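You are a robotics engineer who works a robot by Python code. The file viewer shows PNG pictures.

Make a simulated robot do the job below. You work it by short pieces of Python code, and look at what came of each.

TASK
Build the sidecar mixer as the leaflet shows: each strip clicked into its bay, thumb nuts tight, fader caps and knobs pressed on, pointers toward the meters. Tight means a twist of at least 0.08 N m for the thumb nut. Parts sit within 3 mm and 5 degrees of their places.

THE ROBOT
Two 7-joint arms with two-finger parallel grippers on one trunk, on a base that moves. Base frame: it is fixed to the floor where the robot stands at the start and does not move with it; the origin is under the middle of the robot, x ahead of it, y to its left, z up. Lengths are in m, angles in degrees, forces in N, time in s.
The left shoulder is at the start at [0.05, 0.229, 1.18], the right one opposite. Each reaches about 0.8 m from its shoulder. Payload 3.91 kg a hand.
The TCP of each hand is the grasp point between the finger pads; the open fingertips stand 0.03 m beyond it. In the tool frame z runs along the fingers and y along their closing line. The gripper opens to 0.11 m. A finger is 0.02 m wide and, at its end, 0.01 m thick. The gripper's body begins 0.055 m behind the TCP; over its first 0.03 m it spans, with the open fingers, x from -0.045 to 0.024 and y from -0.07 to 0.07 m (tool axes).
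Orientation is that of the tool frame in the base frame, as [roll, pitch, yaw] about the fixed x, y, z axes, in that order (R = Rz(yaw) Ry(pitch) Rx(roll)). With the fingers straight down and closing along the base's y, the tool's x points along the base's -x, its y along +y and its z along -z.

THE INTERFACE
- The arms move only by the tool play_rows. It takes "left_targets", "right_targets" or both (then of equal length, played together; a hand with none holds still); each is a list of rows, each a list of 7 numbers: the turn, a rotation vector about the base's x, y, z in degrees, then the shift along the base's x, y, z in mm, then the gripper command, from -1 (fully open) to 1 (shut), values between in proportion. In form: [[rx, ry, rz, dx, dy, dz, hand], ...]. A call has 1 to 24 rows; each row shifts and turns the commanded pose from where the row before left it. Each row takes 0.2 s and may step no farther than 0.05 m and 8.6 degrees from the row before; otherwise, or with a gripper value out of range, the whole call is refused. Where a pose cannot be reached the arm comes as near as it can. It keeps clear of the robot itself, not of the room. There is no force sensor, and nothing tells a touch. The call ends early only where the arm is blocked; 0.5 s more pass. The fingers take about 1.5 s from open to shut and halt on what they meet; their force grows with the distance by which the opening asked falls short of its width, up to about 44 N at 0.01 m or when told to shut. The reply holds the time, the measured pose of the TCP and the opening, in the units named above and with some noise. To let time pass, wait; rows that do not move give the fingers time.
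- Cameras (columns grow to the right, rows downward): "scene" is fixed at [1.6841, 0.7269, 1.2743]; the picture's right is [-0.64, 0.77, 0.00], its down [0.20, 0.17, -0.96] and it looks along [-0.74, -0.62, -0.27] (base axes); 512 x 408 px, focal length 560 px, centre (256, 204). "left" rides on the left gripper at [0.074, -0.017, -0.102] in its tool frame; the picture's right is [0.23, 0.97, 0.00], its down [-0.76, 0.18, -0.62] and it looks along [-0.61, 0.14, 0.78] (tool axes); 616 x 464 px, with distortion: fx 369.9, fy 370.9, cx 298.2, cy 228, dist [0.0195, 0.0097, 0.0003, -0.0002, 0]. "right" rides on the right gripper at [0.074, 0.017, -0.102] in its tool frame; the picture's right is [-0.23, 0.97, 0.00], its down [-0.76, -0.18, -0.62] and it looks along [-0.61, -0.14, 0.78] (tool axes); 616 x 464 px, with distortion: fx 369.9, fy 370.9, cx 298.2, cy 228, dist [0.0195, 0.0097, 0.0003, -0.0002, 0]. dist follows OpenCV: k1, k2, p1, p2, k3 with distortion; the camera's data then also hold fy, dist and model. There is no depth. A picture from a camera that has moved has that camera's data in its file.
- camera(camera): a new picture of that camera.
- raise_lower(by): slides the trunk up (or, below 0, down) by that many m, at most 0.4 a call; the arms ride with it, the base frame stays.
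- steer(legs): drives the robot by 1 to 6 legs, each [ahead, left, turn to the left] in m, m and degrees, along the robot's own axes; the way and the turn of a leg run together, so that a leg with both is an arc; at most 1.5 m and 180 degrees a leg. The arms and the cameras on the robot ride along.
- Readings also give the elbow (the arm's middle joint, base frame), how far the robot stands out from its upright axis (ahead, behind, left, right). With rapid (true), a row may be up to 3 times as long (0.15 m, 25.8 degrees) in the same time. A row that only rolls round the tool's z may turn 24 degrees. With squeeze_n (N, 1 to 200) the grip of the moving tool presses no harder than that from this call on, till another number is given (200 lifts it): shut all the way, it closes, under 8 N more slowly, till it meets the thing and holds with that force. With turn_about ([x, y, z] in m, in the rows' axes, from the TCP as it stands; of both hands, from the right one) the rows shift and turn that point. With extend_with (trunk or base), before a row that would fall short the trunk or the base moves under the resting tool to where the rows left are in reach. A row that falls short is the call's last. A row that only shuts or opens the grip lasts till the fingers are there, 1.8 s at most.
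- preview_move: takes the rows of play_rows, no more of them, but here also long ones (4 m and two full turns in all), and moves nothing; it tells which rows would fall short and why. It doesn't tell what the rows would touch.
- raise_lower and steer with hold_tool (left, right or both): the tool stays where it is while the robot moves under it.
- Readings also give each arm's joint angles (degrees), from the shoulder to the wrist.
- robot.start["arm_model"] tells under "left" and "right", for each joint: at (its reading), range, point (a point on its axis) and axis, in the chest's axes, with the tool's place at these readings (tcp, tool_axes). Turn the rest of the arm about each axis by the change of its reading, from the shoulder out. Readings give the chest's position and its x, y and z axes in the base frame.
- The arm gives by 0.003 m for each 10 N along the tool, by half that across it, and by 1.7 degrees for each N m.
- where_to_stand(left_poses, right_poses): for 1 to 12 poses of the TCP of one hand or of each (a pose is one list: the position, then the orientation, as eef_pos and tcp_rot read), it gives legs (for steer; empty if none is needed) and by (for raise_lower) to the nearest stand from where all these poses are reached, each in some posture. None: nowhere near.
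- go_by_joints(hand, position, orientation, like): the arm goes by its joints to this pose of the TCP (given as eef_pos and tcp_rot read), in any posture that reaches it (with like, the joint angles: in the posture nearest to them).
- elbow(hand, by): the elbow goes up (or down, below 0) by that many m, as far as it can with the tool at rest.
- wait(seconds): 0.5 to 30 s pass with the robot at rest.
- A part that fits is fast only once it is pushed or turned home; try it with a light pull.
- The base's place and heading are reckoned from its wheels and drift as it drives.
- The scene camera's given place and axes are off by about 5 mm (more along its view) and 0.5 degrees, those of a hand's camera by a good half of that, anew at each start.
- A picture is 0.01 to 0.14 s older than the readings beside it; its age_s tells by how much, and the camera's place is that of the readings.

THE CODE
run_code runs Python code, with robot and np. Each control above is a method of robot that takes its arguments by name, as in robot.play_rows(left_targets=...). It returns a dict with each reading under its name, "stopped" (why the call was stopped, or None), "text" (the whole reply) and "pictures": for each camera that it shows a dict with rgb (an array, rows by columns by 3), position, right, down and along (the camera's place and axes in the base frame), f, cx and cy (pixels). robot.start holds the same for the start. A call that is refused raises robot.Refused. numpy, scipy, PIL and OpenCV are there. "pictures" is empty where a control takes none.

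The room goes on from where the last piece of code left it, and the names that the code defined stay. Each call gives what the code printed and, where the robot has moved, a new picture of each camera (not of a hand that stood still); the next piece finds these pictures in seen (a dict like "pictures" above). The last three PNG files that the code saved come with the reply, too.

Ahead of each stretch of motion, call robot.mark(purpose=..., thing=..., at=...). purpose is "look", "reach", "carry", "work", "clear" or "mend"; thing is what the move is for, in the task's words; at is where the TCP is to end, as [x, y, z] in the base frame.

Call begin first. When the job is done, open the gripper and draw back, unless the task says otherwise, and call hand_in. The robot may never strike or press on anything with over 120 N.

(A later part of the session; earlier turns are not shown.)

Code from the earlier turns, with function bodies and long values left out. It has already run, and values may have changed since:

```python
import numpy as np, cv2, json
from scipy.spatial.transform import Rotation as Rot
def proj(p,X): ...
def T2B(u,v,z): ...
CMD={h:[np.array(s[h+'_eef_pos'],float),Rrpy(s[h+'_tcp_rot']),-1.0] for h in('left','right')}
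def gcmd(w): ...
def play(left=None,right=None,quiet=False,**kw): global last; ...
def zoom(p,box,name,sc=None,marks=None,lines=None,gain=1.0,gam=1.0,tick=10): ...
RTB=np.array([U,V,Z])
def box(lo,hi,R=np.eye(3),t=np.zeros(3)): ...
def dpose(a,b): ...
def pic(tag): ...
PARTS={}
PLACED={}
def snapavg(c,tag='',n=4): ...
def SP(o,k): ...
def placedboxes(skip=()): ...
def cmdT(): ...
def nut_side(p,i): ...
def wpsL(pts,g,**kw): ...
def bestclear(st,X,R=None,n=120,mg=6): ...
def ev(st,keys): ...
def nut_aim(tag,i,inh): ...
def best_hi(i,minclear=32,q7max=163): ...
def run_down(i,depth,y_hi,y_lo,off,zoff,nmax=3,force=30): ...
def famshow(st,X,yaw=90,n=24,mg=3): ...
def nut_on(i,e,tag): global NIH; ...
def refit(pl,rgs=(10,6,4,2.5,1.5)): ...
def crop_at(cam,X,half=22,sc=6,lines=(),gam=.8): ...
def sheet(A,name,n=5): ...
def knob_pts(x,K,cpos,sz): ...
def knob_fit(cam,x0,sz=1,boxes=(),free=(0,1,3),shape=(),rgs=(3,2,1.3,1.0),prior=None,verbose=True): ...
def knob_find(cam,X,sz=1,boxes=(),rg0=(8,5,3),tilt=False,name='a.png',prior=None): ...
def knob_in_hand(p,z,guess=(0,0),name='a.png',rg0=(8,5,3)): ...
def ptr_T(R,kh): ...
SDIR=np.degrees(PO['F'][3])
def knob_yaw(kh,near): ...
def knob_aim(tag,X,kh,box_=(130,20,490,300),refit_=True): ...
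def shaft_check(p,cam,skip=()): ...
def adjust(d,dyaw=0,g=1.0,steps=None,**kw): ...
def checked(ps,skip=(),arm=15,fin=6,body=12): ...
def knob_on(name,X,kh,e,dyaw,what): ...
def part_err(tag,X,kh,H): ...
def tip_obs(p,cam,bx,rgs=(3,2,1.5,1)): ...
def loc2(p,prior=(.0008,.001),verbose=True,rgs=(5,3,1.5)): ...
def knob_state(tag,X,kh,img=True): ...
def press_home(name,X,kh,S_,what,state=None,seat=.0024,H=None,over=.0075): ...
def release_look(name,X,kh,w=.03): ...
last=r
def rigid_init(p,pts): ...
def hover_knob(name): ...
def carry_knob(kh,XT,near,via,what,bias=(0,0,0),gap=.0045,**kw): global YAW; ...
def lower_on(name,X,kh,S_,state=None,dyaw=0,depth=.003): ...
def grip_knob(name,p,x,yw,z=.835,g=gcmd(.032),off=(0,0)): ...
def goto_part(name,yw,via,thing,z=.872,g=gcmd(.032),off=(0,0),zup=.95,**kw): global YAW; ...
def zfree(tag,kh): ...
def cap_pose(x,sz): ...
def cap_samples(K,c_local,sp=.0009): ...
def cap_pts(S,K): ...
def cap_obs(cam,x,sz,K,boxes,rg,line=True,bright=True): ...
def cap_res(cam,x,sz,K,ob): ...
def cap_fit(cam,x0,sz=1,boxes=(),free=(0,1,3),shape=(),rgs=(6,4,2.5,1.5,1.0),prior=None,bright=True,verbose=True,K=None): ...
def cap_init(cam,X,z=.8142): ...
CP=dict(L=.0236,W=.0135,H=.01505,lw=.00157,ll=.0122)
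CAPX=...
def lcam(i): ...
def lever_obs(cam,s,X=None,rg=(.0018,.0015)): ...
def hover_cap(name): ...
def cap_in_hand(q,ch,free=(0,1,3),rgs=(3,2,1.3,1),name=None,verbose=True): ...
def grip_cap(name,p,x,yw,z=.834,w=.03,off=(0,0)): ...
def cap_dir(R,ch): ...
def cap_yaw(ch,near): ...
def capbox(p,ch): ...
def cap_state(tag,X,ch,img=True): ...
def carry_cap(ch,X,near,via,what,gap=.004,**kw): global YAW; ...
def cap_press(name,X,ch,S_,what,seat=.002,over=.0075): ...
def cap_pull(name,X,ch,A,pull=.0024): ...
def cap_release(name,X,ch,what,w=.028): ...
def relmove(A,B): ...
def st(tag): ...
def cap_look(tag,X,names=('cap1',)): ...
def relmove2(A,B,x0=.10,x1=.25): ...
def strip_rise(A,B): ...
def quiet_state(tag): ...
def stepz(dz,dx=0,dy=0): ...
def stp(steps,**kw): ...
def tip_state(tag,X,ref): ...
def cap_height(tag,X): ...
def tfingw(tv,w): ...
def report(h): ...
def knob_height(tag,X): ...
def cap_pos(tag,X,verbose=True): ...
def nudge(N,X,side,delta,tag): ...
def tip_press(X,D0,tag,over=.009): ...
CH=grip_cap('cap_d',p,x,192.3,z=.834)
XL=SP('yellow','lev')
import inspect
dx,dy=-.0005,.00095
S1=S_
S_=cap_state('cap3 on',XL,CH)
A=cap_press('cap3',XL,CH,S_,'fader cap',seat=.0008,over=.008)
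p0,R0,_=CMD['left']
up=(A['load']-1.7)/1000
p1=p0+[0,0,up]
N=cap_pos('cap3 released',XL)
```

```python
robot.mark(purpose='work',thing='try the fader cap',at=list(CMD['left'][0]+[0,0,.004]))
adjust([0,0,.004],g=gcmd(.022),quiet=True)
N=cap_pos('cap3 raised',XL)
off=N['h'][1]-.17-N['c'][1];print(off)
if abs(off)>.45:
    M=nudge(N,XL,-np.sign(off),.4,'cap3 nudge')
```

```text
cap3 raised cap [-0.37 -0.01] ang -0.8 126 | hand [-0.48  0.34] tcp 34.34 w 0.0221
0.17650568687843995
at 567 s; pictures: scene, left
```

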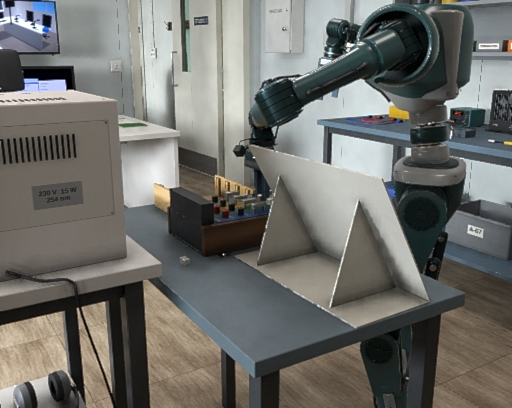

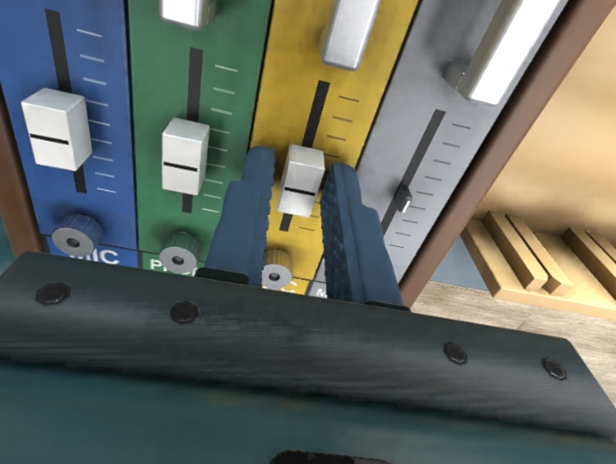

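```python
N2=dict(N,h=N['h']+[0,.34,0])
half=-(N2['c'][1]-(N2['h'][1]-.17))+6.85-.4;w=2*half/1000;print(w)
p0,R0,_=CMD['left'];play(left=[(p0,R0,gcmd(w))],squeeze_n=40,quiet=True);M=cap_pos('cap3 nudge',XL)
print('asked w %.2f read %.1f'%(w*1000,M['p']['w']*1000),'cap moved',(M['c']-N['c']).round(2),'turned %.1f'%np.degrees(M['x'][3]-N['x'][3]),'hand moved',(M['h']-N['h']).round(2))
zoom(M['cam'],(245,130,355,240),'b.png',sc=7,marks=M['uv'],tick=0);
```

```text
0.013933011373756878
cap3 nudge cap [-0.42 -0.12] ang -0.0 74 | hand [-0.53  0.01] tcp 34.55 w 0.0141
asked w 13.93 read 14.1 cap moved [-0.05 -0.11] turned 0.8 hand moved [-0.04 -0.33  0.2 ]
at 568 s; pictures: scene, left, b.png
```

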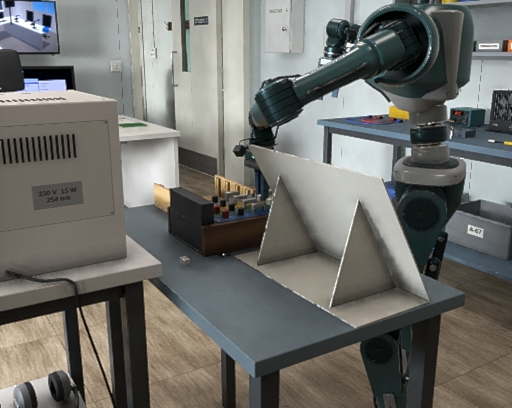

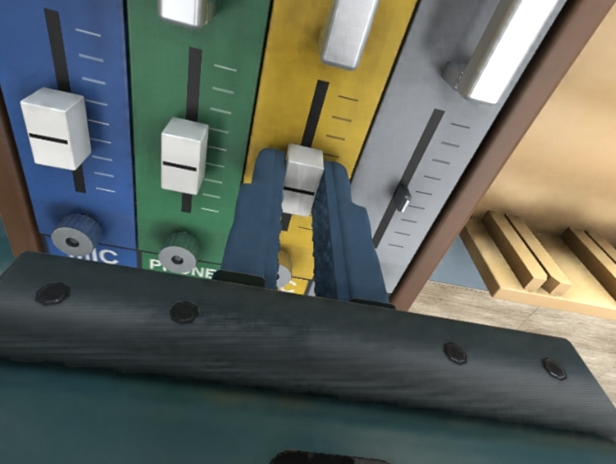

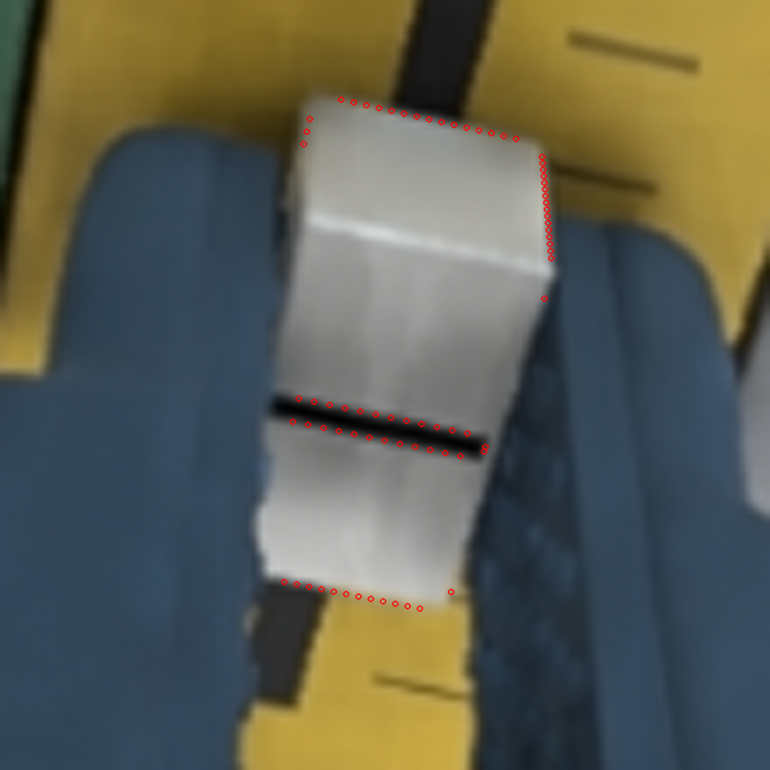

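```python
p0,R0,_=CMD['left'];robot.mark(purpose='clear',thing='fader cap',at=list(p0))
play(left=[(p0,R0,gcmd(.024))],quiet=True);N3=cap_pos('cap3 after nudge',XL)
print((N3['c']-N['c']).round(2),np.degrees(N3['x'][3]-N['x'][3]))
D=cap_look('cap3 look',XL,names=('cap2','cap1'))
```

```text
cap3 after nudge cap [-0.39  0.06] ang -0.8 127 | hand [-2.    0.87] tcp 34.55 w 0.0239
[-0.02  0.07] 0.053061943894636185
tcp 34.54 [-0.46 -2.56  0.01  0.24  0.36 -0.27]
this z fixed [-0.21  0.1   0.  ] z free [-0.31  0.08 -0.16] ang -0.7 all free [-0.92 -0.22 -1.12] [ 1.2 -0.9]
cap2 z fixed [-0.22 -0.04  0.  ] z free [-0.21 -0.05  0.02] ang 0.4 all free [-0.65  0.21 -0.71] [-0.8 -0.7]
cap1 z fixed [-0.19 -0.57  0.  ] z free [-0.82  0.03 -1.19] ang 0.6 all free [-0.62 -0.39 -0.75] [ 1.2 -0.4]
at 569 s; pictures: scene, left
```

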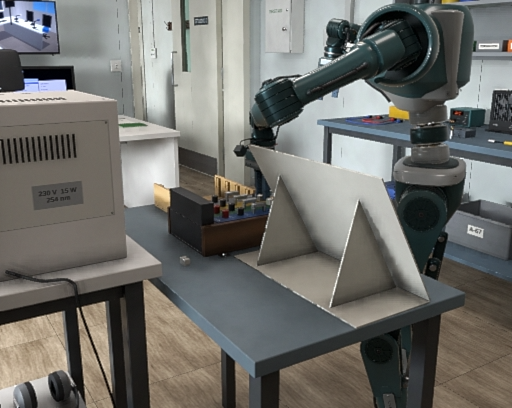

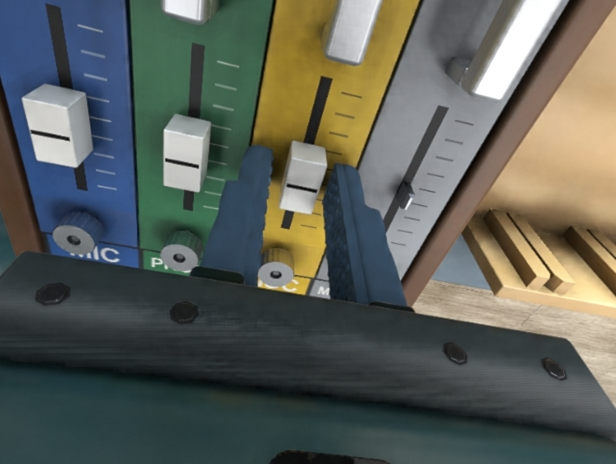

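```python
p0,R0,_=CMD['left'];p1=p0+RTB.T@np.array([.0008,0,.017])
robot.mark(purpose='work',thing='press on fader cap',at=list(T2B(XL[0],XL[1],.8742+.046)))
play(left=[(p1,R0,gcmd(.024)),(p1,R0,1.0)],squeeze_n=40,quiet=True)
p=snapavg('left','cap3 above',n=6);top=np.r_[XL[:2],.8742+.0012+CP['H']];p['occ']=placedboxes()+[box(top+[-.013,-.008,-.02],top+[.013,.008,.002])]
cam,tv=loc2(p);D0=dict(p=p,cam=cam,tv=tv);print(((tv[0]-[XL[0],XL[1],.8742])*1000).round(2),p['w'])
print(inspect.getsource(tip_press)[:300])
```

```text
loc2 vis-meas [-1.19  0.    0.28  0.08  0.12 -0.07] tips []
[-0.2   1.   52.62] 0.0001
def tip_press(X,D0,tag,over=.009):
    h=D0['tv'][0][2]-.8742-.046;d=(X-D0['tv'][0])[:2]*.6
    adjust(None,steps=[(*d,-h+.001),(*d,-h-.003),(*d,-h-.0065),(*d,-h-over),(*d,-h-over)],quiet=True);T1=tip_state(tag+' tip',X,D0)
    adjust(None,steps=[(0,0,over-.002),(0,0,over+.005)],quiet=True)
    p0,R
at 570 s; pictures: scene, left
```

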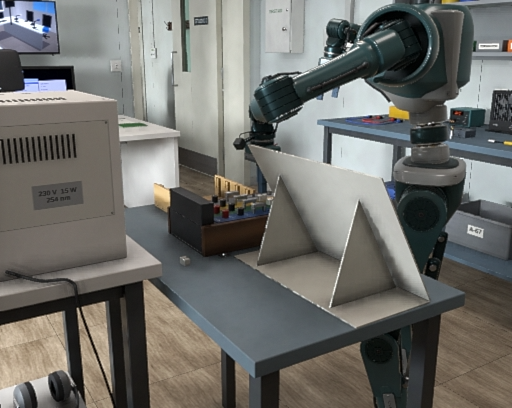

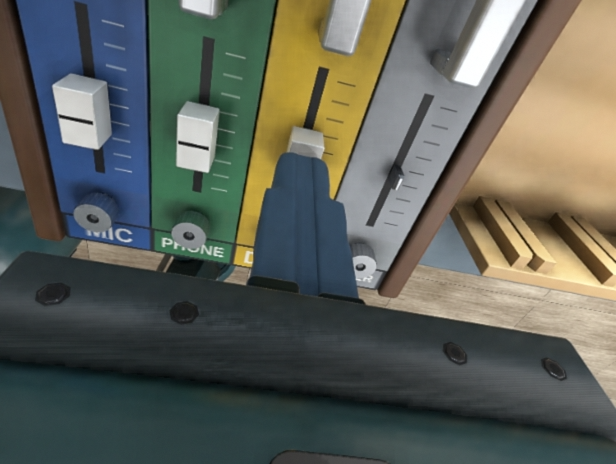

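```python
over=.009;h=D0['tv'][0][2]-.8742-.046;d=(XL-D0['tv'][0])[:2]*.6
adjust(None,steps=[(*d,-h+.001),(*d,-h-.003),(*d,-h-.0065),(*d,-h-over),(*d,-h-over)],quiet=True);T1=tip_state('cap3 tip',XL,D0)
PLACED['cap3']=np.r_[XL[:2],.8742+.001+CP['H']]
print(PARTS, CAPX.get('cap_a'))
```

```text
cap3 tip cmd [  0.12  -0.6  -15.62] hand moved [ 1.96 -1.46 -1.87] spring [ 1.84 -0.86 13.75] tcp 46.29 cap y,z [0.11 0.92] 37
{'cap_a': array([ 0.4038, -0.4465,  0.8142])} [ 0.4038 -0.4465  0.8142  1.6109  0.      0.    ]
at 571 s; pictures: scene, left
```

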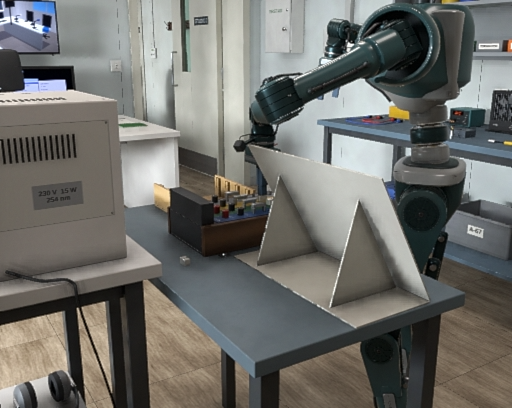

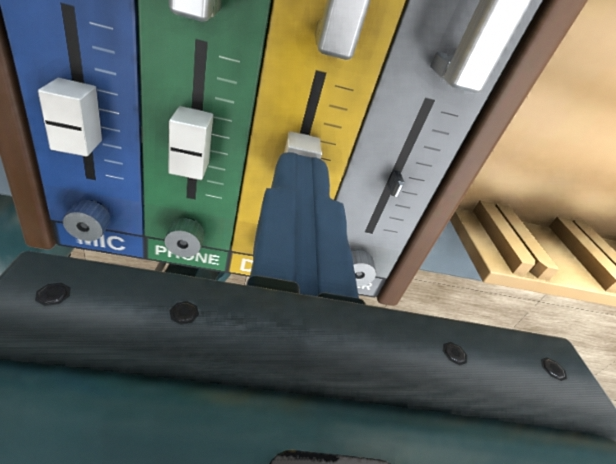

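```python
via=[(.16,-.56,.975,.1),(.30,-.545,.995,.45),(.385,-.46,.99,.8)]
goto_part('cap_a',182.3,via,'fader cap',g=gcmd(.036),zup=.945,skip=('cap_a','cap3'),body=8)
p,x=hover_cap('cap_a')
print(x, np.degrees(x[3]))
```

```text
12 rows
sim: arm 59 fingers (22, 'cap2') body (13, 'bridge') joint margin 31 ok True end [56, 64, -82, 66, -94, 64, 60] [ 0.243 -0.231  1.197]
at grip (13, True, 37, (46, 'bridge'), (13, 'bridge'), 56, [53, 60, -82, 59, -93, 59, 57], array([ 0.239, -0.247,  1.178]))
left t 574.0 T [ 0.4033 -0.4481  0.8722] err mm [-1.  -1.4  0.2] open 0.036 q [57.3, 64.7, -83.3, 67.1, -94.0, 63.5, 60.6] elbowT [ 0.247 -0.231  1.198] stop None
cap [ 404.1  -445.89  814.2 ] ang 92.6 tilt [0. 0.] {} n [110  24   4] med px 0.15
moved [0.3 0.6]
[ 0.4041 -0.4459  0.8142  1.6164  0.      0.    ] 92.61090111556388
at 574 s; pictures: scene, left, a.png
```

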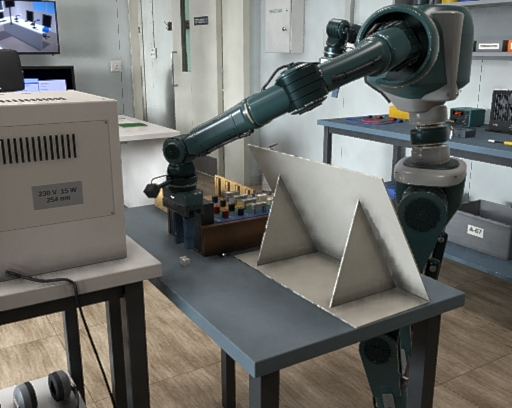

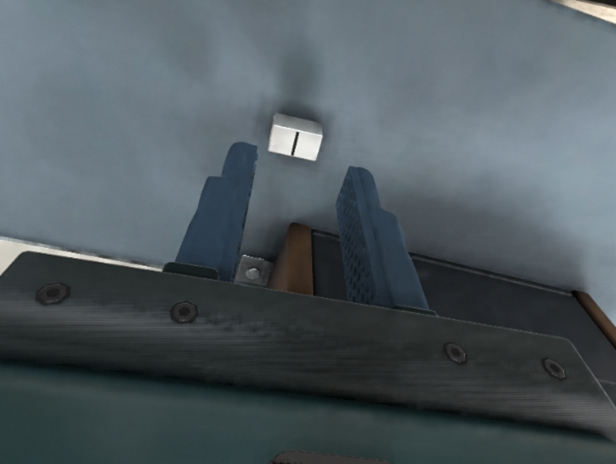

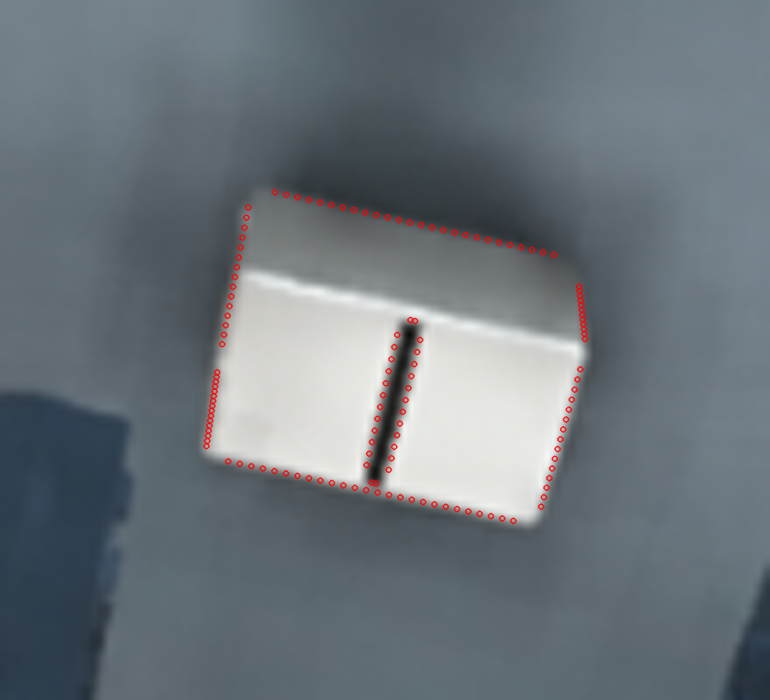

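```python
CH=grip_cap('cap_a',p,x,182.6,z=.834,w=.036);YAW=182.6
print(CH, last['left_opening'])
```

```text
sim: arm 39 fingers (47, 'bridge') body (13, 'bridge') joint margin 53 ok True end [54, 61, -84, 61, -93, 59, 58] [ 0.243 -0.245  1.179]
left t 575.7 T [ 0.4038 -0.4458  0.8334] err mm [-1.  -0.9 -0.4] open 0.0238 q [53.6, 60.4, -83.5, 60.3, -93.0, 59.3, 58.0] elbowT [ 0.244 -0.245  1.179] stop None
expected in hand [ 0.33  0.09 19.24] w 0.0238
cap [-0.23 -0.16 19.24] ang 90.3 tilt [0. 0.] {} n [83 24  4] med px 0.16
cap [-0.72 -0.01 20.11] ang 90.3 tilt [0. 0.] {} n [83 24  4] med px 0.10
cap [-0.09 -0.15 19.24] ang 90.5 tilt [ 0.3 -0.9] {} n [83 24  4] med px 0.10
[-0.0002 -0.0002  0.0192  1.5766  0.      0.    ] 0.0238
at 576 s; pictures: scene, left, c.png
```

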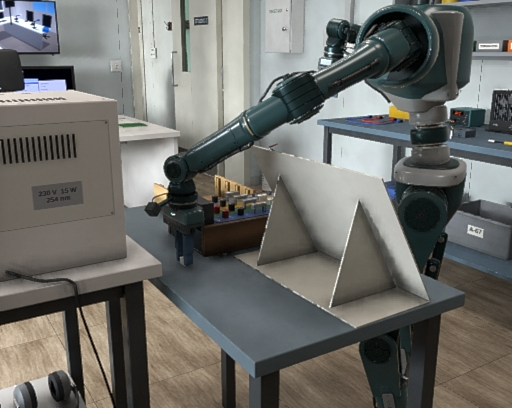

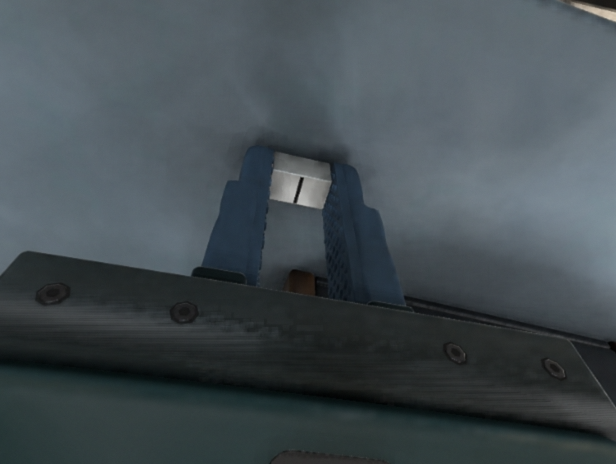

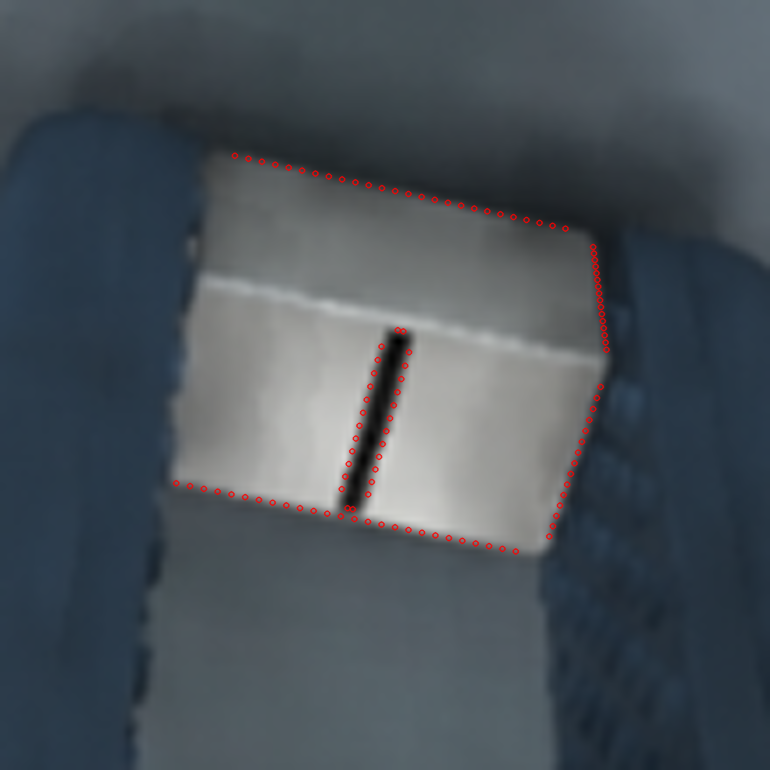

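```python
q=pic('cap_a gripped');c0=CH.copy();c0[2]=.0197;c0[0]=-.0005
CH=cap_in_hand(q,c0,rgs=(2,1.3,1));print(CH)
XL=SP('grey','lev')
via=[(.40,-.45,.94,0),(.375,-.475,.99,.1),(.30,-.56,.995,.5),(.19,-.62,.975,1)]
carry_cap(CH,XL,90,via,'fader cap',gap=.0025,body=8)
S_=cap_state('cap4 hover',XL,CH)
```

```text
cap [-0.49 -0.08 19.7 ] ang 90.3 tilt [0. 0.] {} n [83 24  4] med px 0.12
[-0.0005 -0.0001  0.0197  1.5761  0.      0.    ]
yaw 89.16300770358362 18
sim: arm 51 fingers (22, 'cap3') body (14, 'bridge') joint margin 32 ok True end [66, 40, -89, 101, -111, 80, 29] [ 0.23  -0.366  1.175]
left t 579.7 T [ 0.1042 -0.6336  0.9239] err mm [ 1.2 -3.4  1. ] open 0.0233 q [65.7, 39.4, -88.8, 100.9, -111.5, 79.9, 28.0] elbowT [ 0.229 -0.367  1.177] stop None
cap4 hover e [ 1.96 -2.44  4.75] ang -0.0 | if on axis: above plate 11.89 in hand [-3.2   0.5  24.08] | seen at [-0.49 -0.12 19.7 ] tcp 51.03 vis-cmd [ 1.82 -2.41  2.25 -0.05 -0.17  0.04] vis-meas [-0.43  0.44  1.29] 
   levers seen off []
at 580 s; pictures: scene, left, a.png
```

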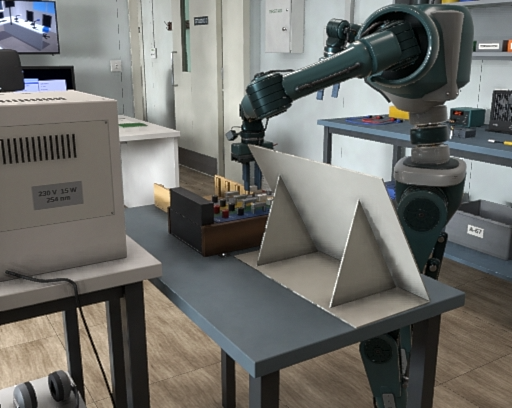

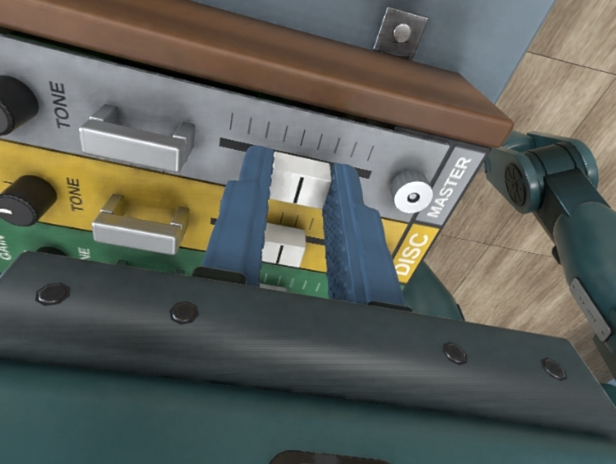

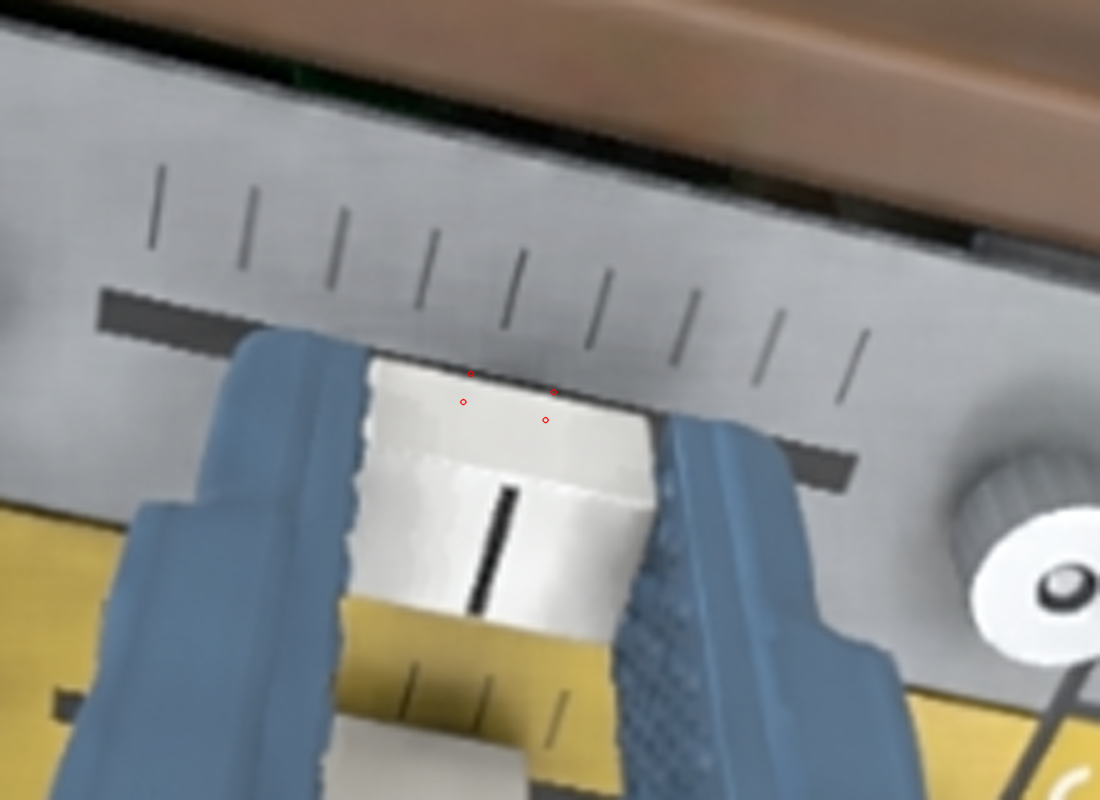

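```python
import cv2
from PIL import Image
Rs=Rot.from_euler('z',SDIR,degrees=True).as_matrix()
def rect(cam,X,z=.8742,L=.045,W=.024,res=.0001):
    a=np.arange(-L,L+1e-9,res);b=np.arange(-W,W+1e-9,res);A_,B_=np.meshgrid(a,b)
    P=np.stack([A_.ravel(),B_.ravel(),0*A_.ravel()],1)@Rs.T+[X[0],X[1],z]
    uv=proj(cam,P).astype(np.float32).reshape(*A_.shape,2)
    return cv2.remap(cam['rgb'],uv[...,0],uv[...,1],cv2.INTER_CUBIC),a,b
ims=[]
for c in (D['cam'],D0['cam'],S_['cam']):
    im,a,b=rect(c,XL);im=im.copy();ims.append(im)
o=np.vstack(ims).copy()
for k in range(3):
    cv2.drawMarker(o,(450,240+481*k),(255,0,0),cv2.MARKER_CROSS,20,1)
Image.fromarray(o).save('a.png')
```

```text
at 580 s; pictures: a.png
```

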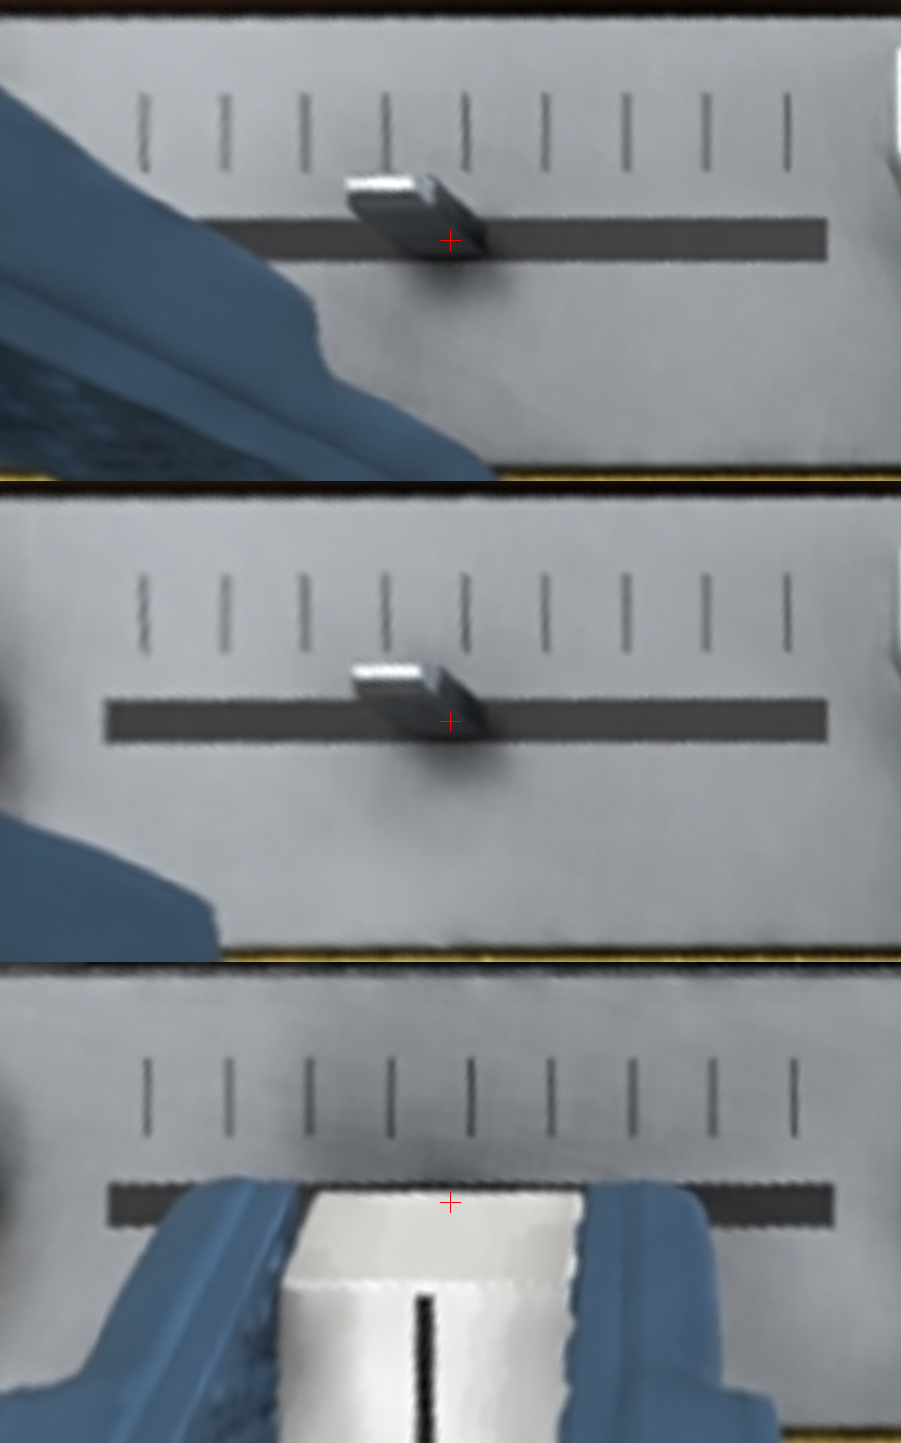

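```python
def marks(cam,X):
    im,a,b=rect(cam,X);g=im.astype(float).mean(2);ia=lambda x:int(round((x+.045)/.0001));ib=lambda y:int(round((y+.024)/.0001))
    prof=g[ib(-.0135):ib(-.0085)].mean(0);T=[];V=[]
    for k in range(9):
        c=ia(-.0305+k*.00803);s=prof[c-18:c+23];bg=np.linspace(s[:5].mean(),s[-5:].mean(),len(s));d=np.clip(bg-s,0,None);d[d<.25*d.max()]=0
        cc=c-18+(d*np.arange(len(s))).sum()/d.sum();T.append(-45+cc*.1)
        j=int(round(cc));col=(g[:,j-16:j-10].mean(1)+g[:,j+11:j+17].mean(1))/2-g[:,j-3:j+4].mean(1);col=col[ib(-.018):ib(-.004)];m=np.median(col[50:95]);w_=np.clip(col/m,0,1);w_[w_<.2]=0
        V.append(-18+.1*(w_*np.arange(len(w_))).sum()/w_.sum())
    T=np.array(T);k=np.arange(9)-4;ok=np.ones(9,bool)
    for _ in range(2):
        c=np.polyfit(k[ok],T[ok],1);ok=np.abs(T-np.polyval(c,k))<max(.12,2*np.median(np.abs(T-np.polyval(c,k))))
    S=[]
    for x0,x1 in((-.0335,-.0305),(.030,.036)):
        col=g[ib(-.005):ib(.005),ia(x0):ia(x1)].mean(1);bg=np.linspace(col[:10].mean(),col[-10:].mean(),len(col));d=np.clip((bg-col)/(bg-col[42:58].mean()),0,1);d[d<.15]=0
        S.append(-5+.1*(d*np.arange(len(d))).sum()/d.sum())
    return dict(u=c[1],pitch=c[0],v=np.median(V),slot=np.array(S))
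for nm,c in (('D',D['cam']),('D0',D0['cam']),('N',N['cam']),('A',A['cam']),('S1',S1['cam']),('T1',T1['cam']),('now',S_['cam'])):
    m=marks(c,XL);r=lever_obs(c,'grey') if nm!='now' else None
    print(nm,{k:np.round(v,3) for k,v in m.items()},None if r is None else (r[1]*1000).round(2))
```

```text
D {'u': np.float64(1.555), 'pitch': np.float64(8.031), 'v': np.float64(-10.829), 'slot': array([-0.288, -0.065])} [-0.21  0.12  0.  ]
D0 {'u': np.float64(1.528), 'pitch': np.float64(8.033), 'v': np.float64(-10.847), 'slot': array([-0.007, -0.093])} [-0.22  0.13  0.  ]
N {'u': np.float64(1.558), 'pitch': np.float64(8.024), 'v': np.float64(-10.778), 'slot': array([ 0.322, -0.095])} [-0.19  0.15  0.  ]
A {'u': np.float64(1.438), 'pitch': np.float64(8.046), 'v': np.float64(-10.872), 'slot': array([ 0.205, -0.091])} [-0.24  0.11  0.  ]
S1 {'u': np.float64(1.507), 'pitch': np.float64(8.039), 'v': np.float64(-10.843), 'slot': array([ 1.404, -0.115])} [0.03 0.14 0.  ]
T1 {'u': np.float64(1.523), 'pitch': np.float64(8.032), 'v': np.float64(-10.834), 'slot': array([-0.018, -0.092])} [-0.27  0.12  0.  ]
now {'u': np.float64(2.062), 'pitch': np.float64(8.07), 'v': np.float64(-10.528), 'slot': array([0.292, 0.301])} None
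at 580 s; pictures: none, as the robot has not moved
```

```python
def markfix(S,X,lev=(-.25,0.)):
    cam=dict(S['cam']);d=np.zeros(3)
    for it in range(3):
        c=dict(cam,position=cam['position']+d);m=marks(c,X);o=c['position'];s=8.032/m['pitch'];h=o[2]-.8742
        n=(Rs.T@(o-X))[:2]*1000
        uu=n[0]+(m['u']-n[0])*s;vv=n[1]+(m['v']-n[1])*s;sl=n[1]+(m['slot'][1]-n[1])*s
        d+=Rs@np.array([(1.535-uu)/1000,((-10.83-vv)+(-.09-sl))/2000,h*(s-1)])
    e=S['e']*1000+d*1000-[lev[0],lev[1],0];print('camera fix',(d*1000).round(2),'e',e.round(2),'vis-cmd',(np.array(S['vc'][:3])+d*1000).round(2),{k:np.round(v,2) for k,v in m.items()});return e/1000,d
E_,d_=markfix(S_,XL)
```

```text
camera fix [-0.61  0.01 -0.73] e [ 1.6  -2.43  4.02] vis-cmd [ 1.21 -2.4   1.52] {'u': np.float64(1.54), 'pitch': np.float64(8.03), 'v': np.float64(-10.84), 'slot': array([-0.09, -0.08])}
at 580 s; pictures: none, as the robot has not moved
```

```python
adjust(None,steps=[(-.0014,.0022,-.0022)],quiet=True)
S_=cap_state('cap4 hover2',XL,CH);E_,d_=markfix(S_,XL)
```

```text
cap4 hover2 e [ 0.64 -0.33  2.83] ang -0.1 | if on axis: above plate 13.71 in hand [-0.86 -0.04 20.34] | seen at [-0.46 -0.13 19.7 ] tcp 49.11 vis-cmd [ 1.84 -2.42  2.53 -0.15 -0.26  0.  ] vis-meas [-0.73 -0.17  0.67] 
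   levers seen off []
camera fix [-0.5   0.02 -0.75] e [ 0.39 -0.31  2.08] vis-cmd [ 1.34 -2.4   1.78] {'u': np.float64(1.54), 'pitch': np.float64(8.03), 'v': np.float64(-10.85), 'slot': array([-0.13, -0.08])}
at 580 s; pictures: scene, a.png
```

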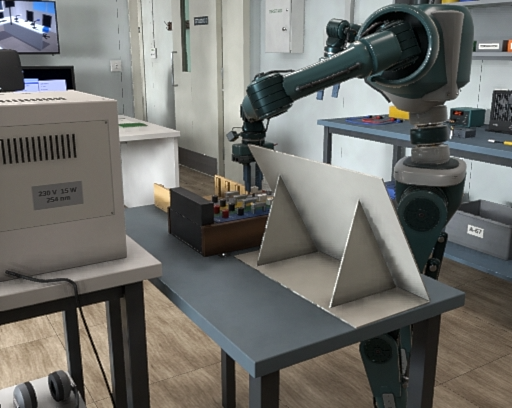

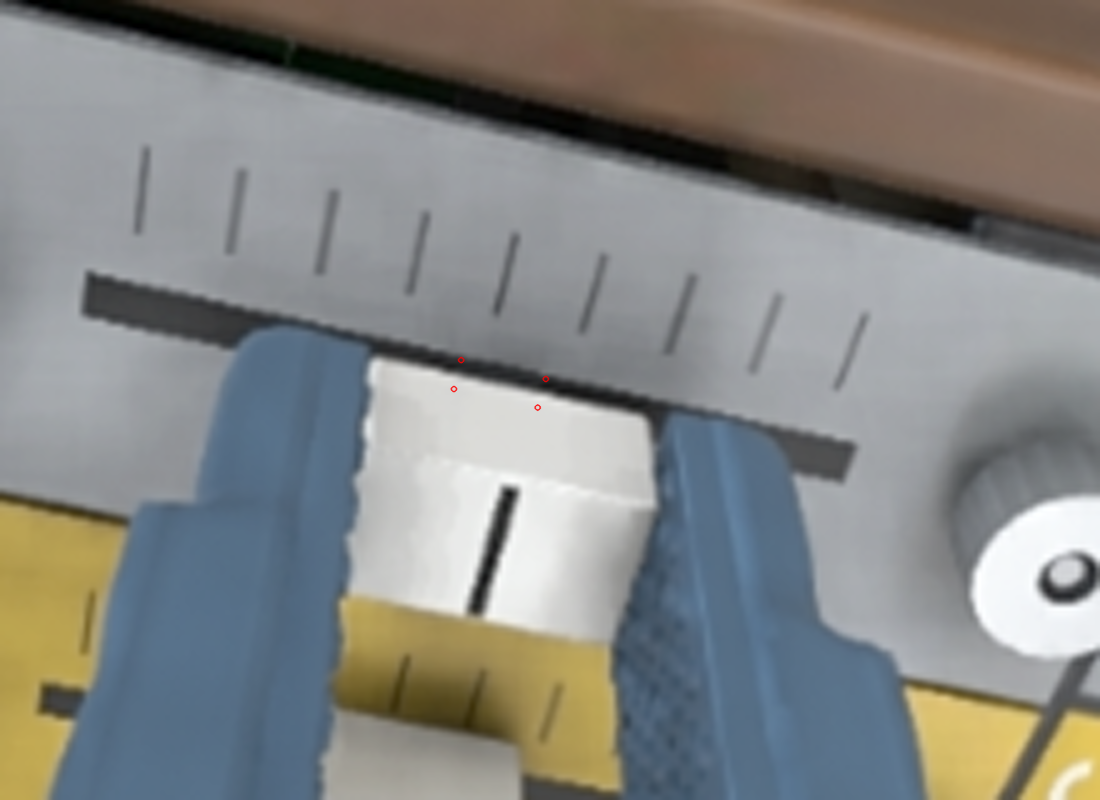

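```python
dx,dy=-.0004,.0002
adjust(None,steps=[(dx,dy,-.0005),(dx,dy,-(.0021+.0033))],quiet=True)
S1=S_;S_=cap_state('cap4 on',XL,CH);E_,d_=markfix(S_,XL)
```

```text
cap4 on e [-0.33 -0.47 -3.01] ang -0.2 | if on axis: above plate 7.94 in hand [-0.91 -0.04 20.27] | seen at [-0.55 -0.13 19.7 ] tcp 43.26 vis-cmd [ 1.2  -2.91  2.09 -0.04 -0.36 -0.02] vis-meas [ 0.02 -1.01  0.83] 
   levers seen off []
camera fix [-0.4   0.   -0.65] e [-0.48 -0.47 -3.66] vis-cmd [ 0.8  -2.91  1.44] {'u': np.float64(1.53), 'pitch': np.float64(8.03), 'v': np.float64(-10.87), 'slot': array([-0.11, -0.05])}
at 581 s; pictures: scene, left, a.png
```

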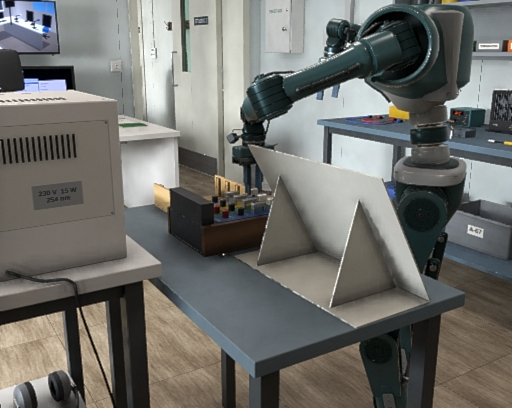

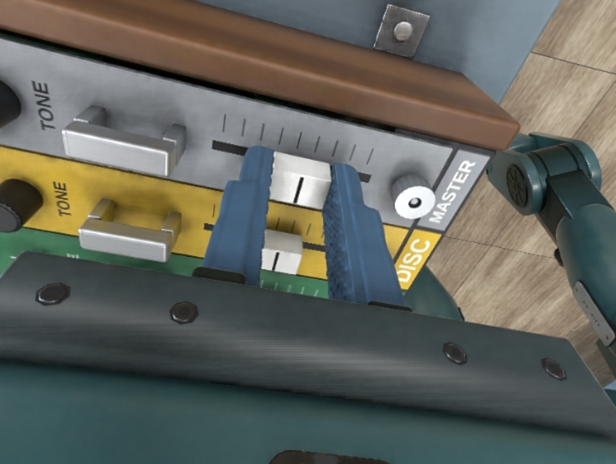

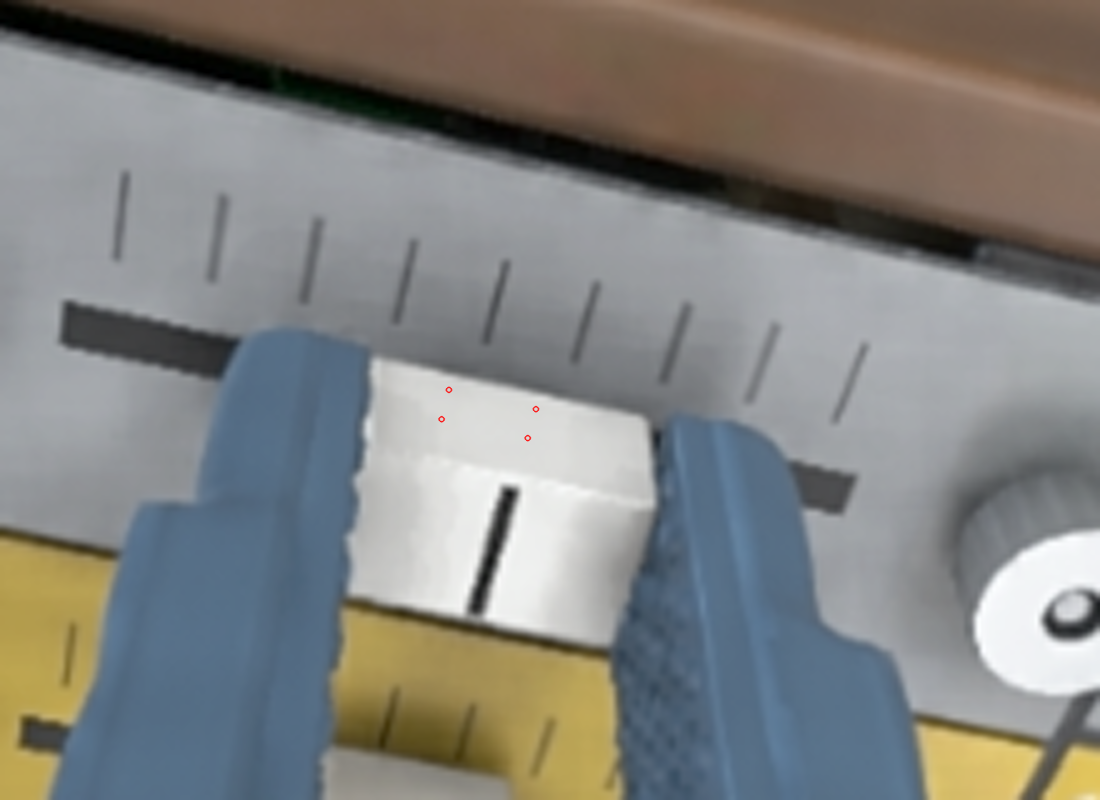

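```python
dz=XL[2]+E_[2]-(.8742+.001);t=cmdT()[0];over=.0075;vc0=S_['vc'][2]+d_[2]*1000
robot.mark(purpose='work',thing='press on fader cap',at=list(T2B(t[0],t[1],t[2]-dz)))
adjust(None,steps=[(.0004,.0004,-dz),(.0004,.0004,-dz-over)],quiet=True)
A=cap_state('cap4 pressed',XL,CH);E2,d2=markfix(A,XL);load=A['vc'][2]+d2[2]*1000-vc0
print('bottom above plate %.2f load %.0f N'%((XL[2]+E2[2]-.8742)*1000,load/.3))
```

```text
cap4 pressed e [ -0.07   0.04 -10.4 ] ang -0.0 | if on axis: above plate 1.35 in hand [-0.38 -0.17 19.49] | seen at [-0.51 -0.14 19.7 ] tcp 35.88 vis-cmd [ 0.97 -2.65  9.07 -0.21 -0.49  0.07] vis-meas [-0.28 -0.83  0.74] 
   levers seen off []
camera fix [-0.5   0.06 -0.69] e [ -0.32   0.11 -11.09] vis-cmd [ 0.47 -2.59  8.38] {'u': np.float64(1.53), 'pitch': np.float64(8.03), 'v': np.float64(-10.89), 'slot': array([-0.11, -0.02])}
bottom above plate 0.44 load 23 N
at 582 s; pictures: scene, left, a.png
```

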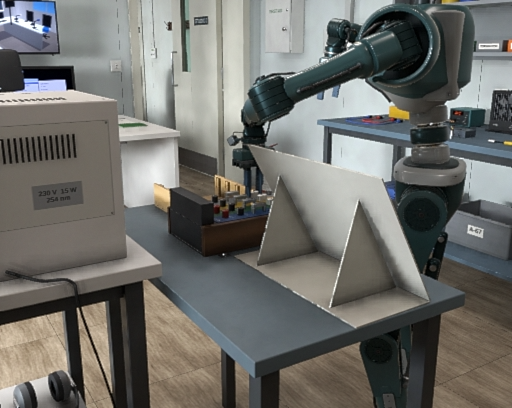

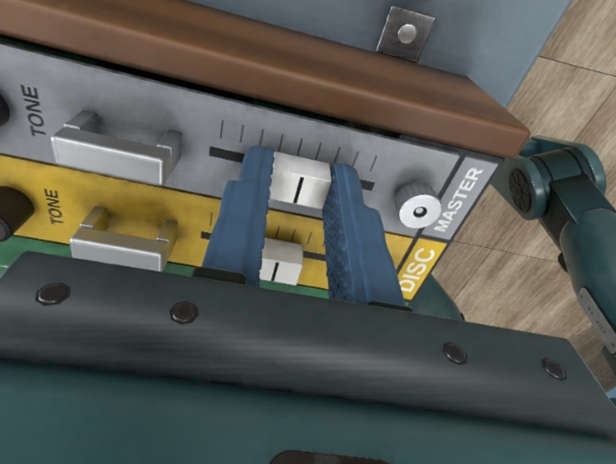

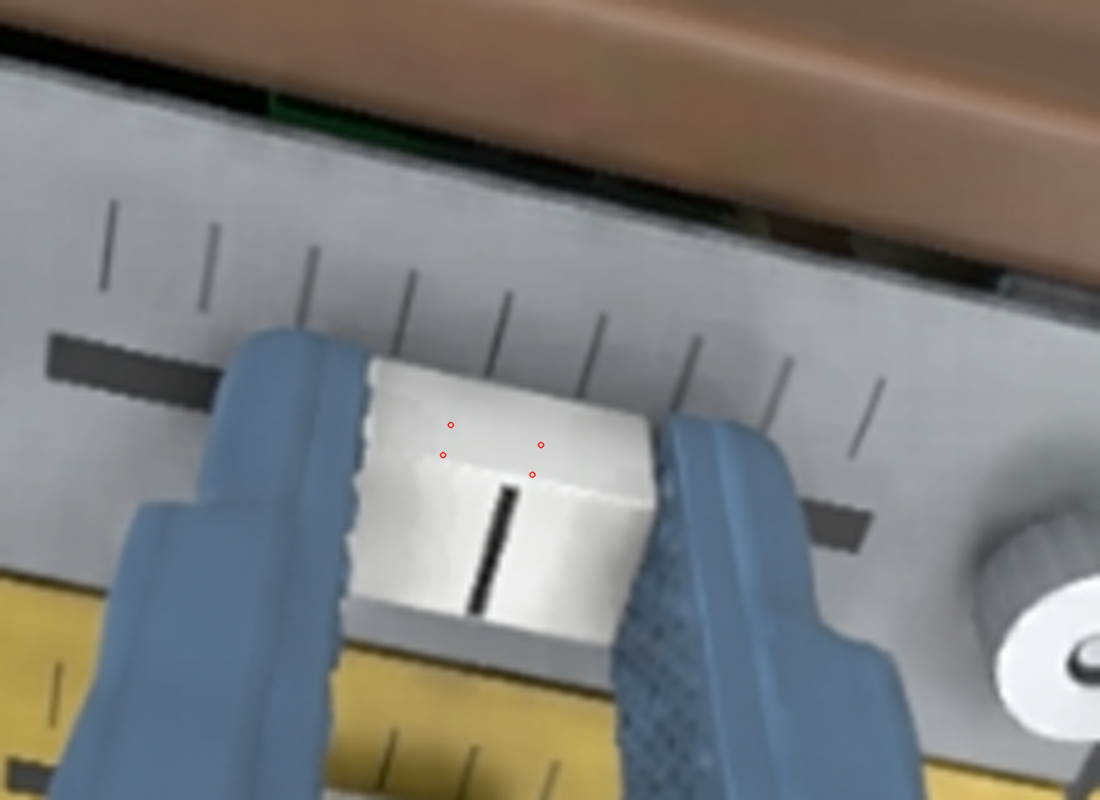

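```python
p0,R0,_=CMD['left'];up=(load-1.2)/1000;p1=p0+[0,0,up];p2=p1+[0,0,.018]
robot.mark(purpose='clear',thing='fader cap',at=list(p2))
play(left=[(p1,R0,1.0),(p1,R0,gcmd(.033)),(p1,R0,gcmd(.033)),(p2,R0,gcmd(.033))],quiet=True)
N=cap_pos('cap4 released',XL);print(last['left_opening'])
zoom(N['cam'],(245,110,355,220),'b.png',sc=7,marks=N['uv'],tick=0)
_=markfix(dict(cam=N['cam'],e=np.r_[N['c']/1000,0],vc=dpose(N['tv'],N['p']['cmdT'])),XL)
```

```text
cap4 released cap [0.13 0.19] ang -0.3 142 | hand [-0.18 -0.19] tcp 52.56 w 0.0332
0.0332
camera fix [-0.58  0.06 -0.82] e [-0.2   0.25 -0.82] vis-cmd [ 0.72 -2.42  1.2 ] {'u': np.float64(1.54), 'pitch': np.float64(8.03), 'v': np.float64(-10.83), 'slot': array([ 0.18, -0.09])}
at 584 s; pictures: scene, left, b.png
```

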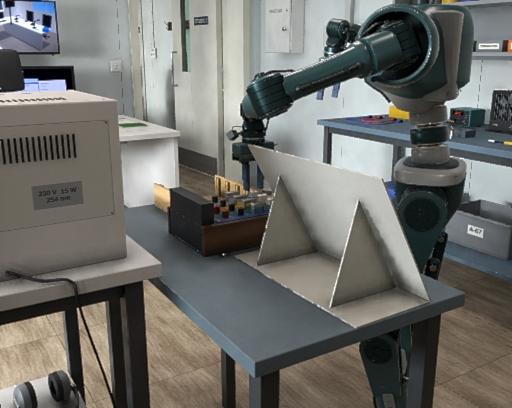

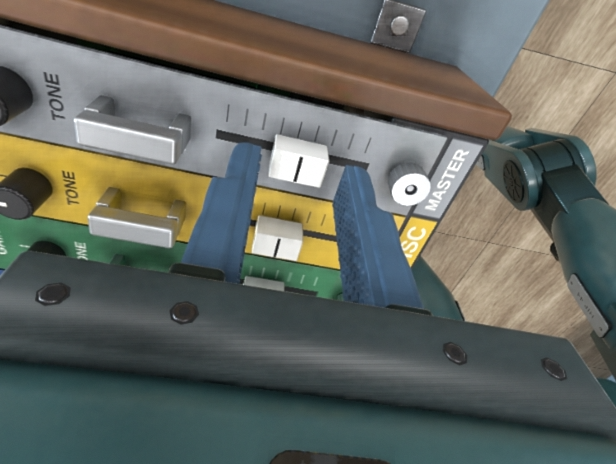

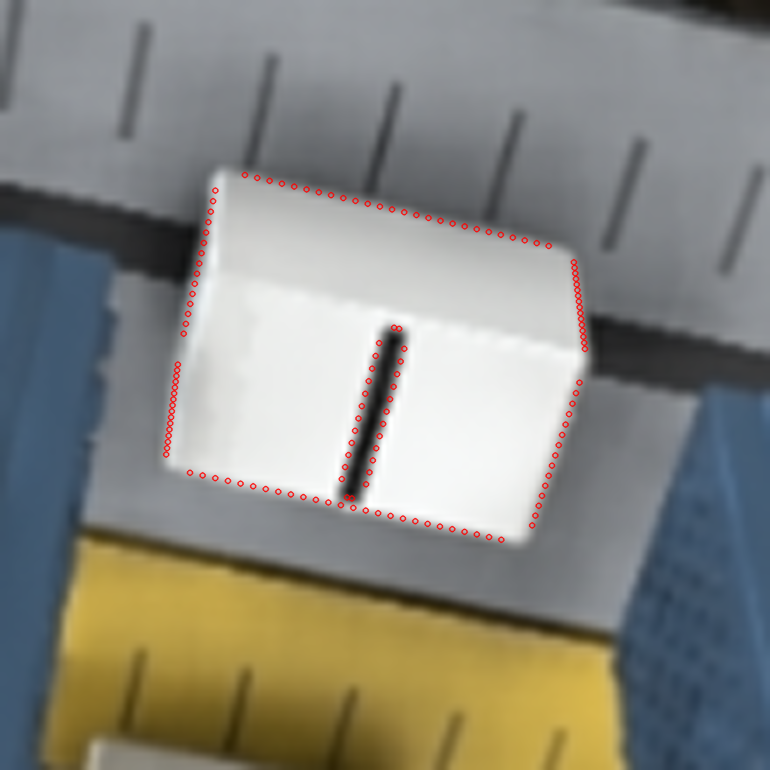

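```python
robot.mark(purpose='work',thing='press on fader cap',at=list(T2B(XL[0],XL[1],.8742+.046)))
h=.00574;over=.0085;d=(.0004,.0001)
adjust(None,steps=[(0,0,0),(*d,-h+.001),(*d,-h-.003),(*d,-h-.0065),(*d,-h-over),(*d,-h-over)],quiet=True,squeeze_n=40)
p=snapavg('left','cap4 tip',n=6);top=np.r_[XL[:2],.8742+.0012+CP['H']];p['occ']=placedboxes()+[box(top+[-.013,-.008,-.02],top+[.013,.008,.002])]
cam,tv=loc2(p);print('tcp',((tv[0]-[XL[0],XL[1],.8742])*1000).round(2),p['w'],'vis-cmd',dpose(tv,p['cmdT']))
try: markfix(dict(cam=cam,e=tv[0]-[XL[0],XL[1],.8742],vc=dpose(tv,p['cmdT'])),XL)
except Exception as e: print(e)
```

```text
loc2 vis-meas [ 0.27 -0.03  0.62 -0.06  0.04  0.21] tips []
tcp [-1.   -0.21 46.96] 0.0002 vis-cmd [ 0.09 -2.62 10.65 -0.16 -0.26  0.09]
camera fix [-0.56  0.06 -0.75] e [-1.31 -0.15 46.21] vis-cmd [-0.47 -2.56  9.9 ] {'u': np.float64(1.53), 'pitch': np.float64(8.03), 'v': np.float64(-10.87), 'slot': array([-0.14, -0.05])}
at 586 s; pictures: scene, left
```

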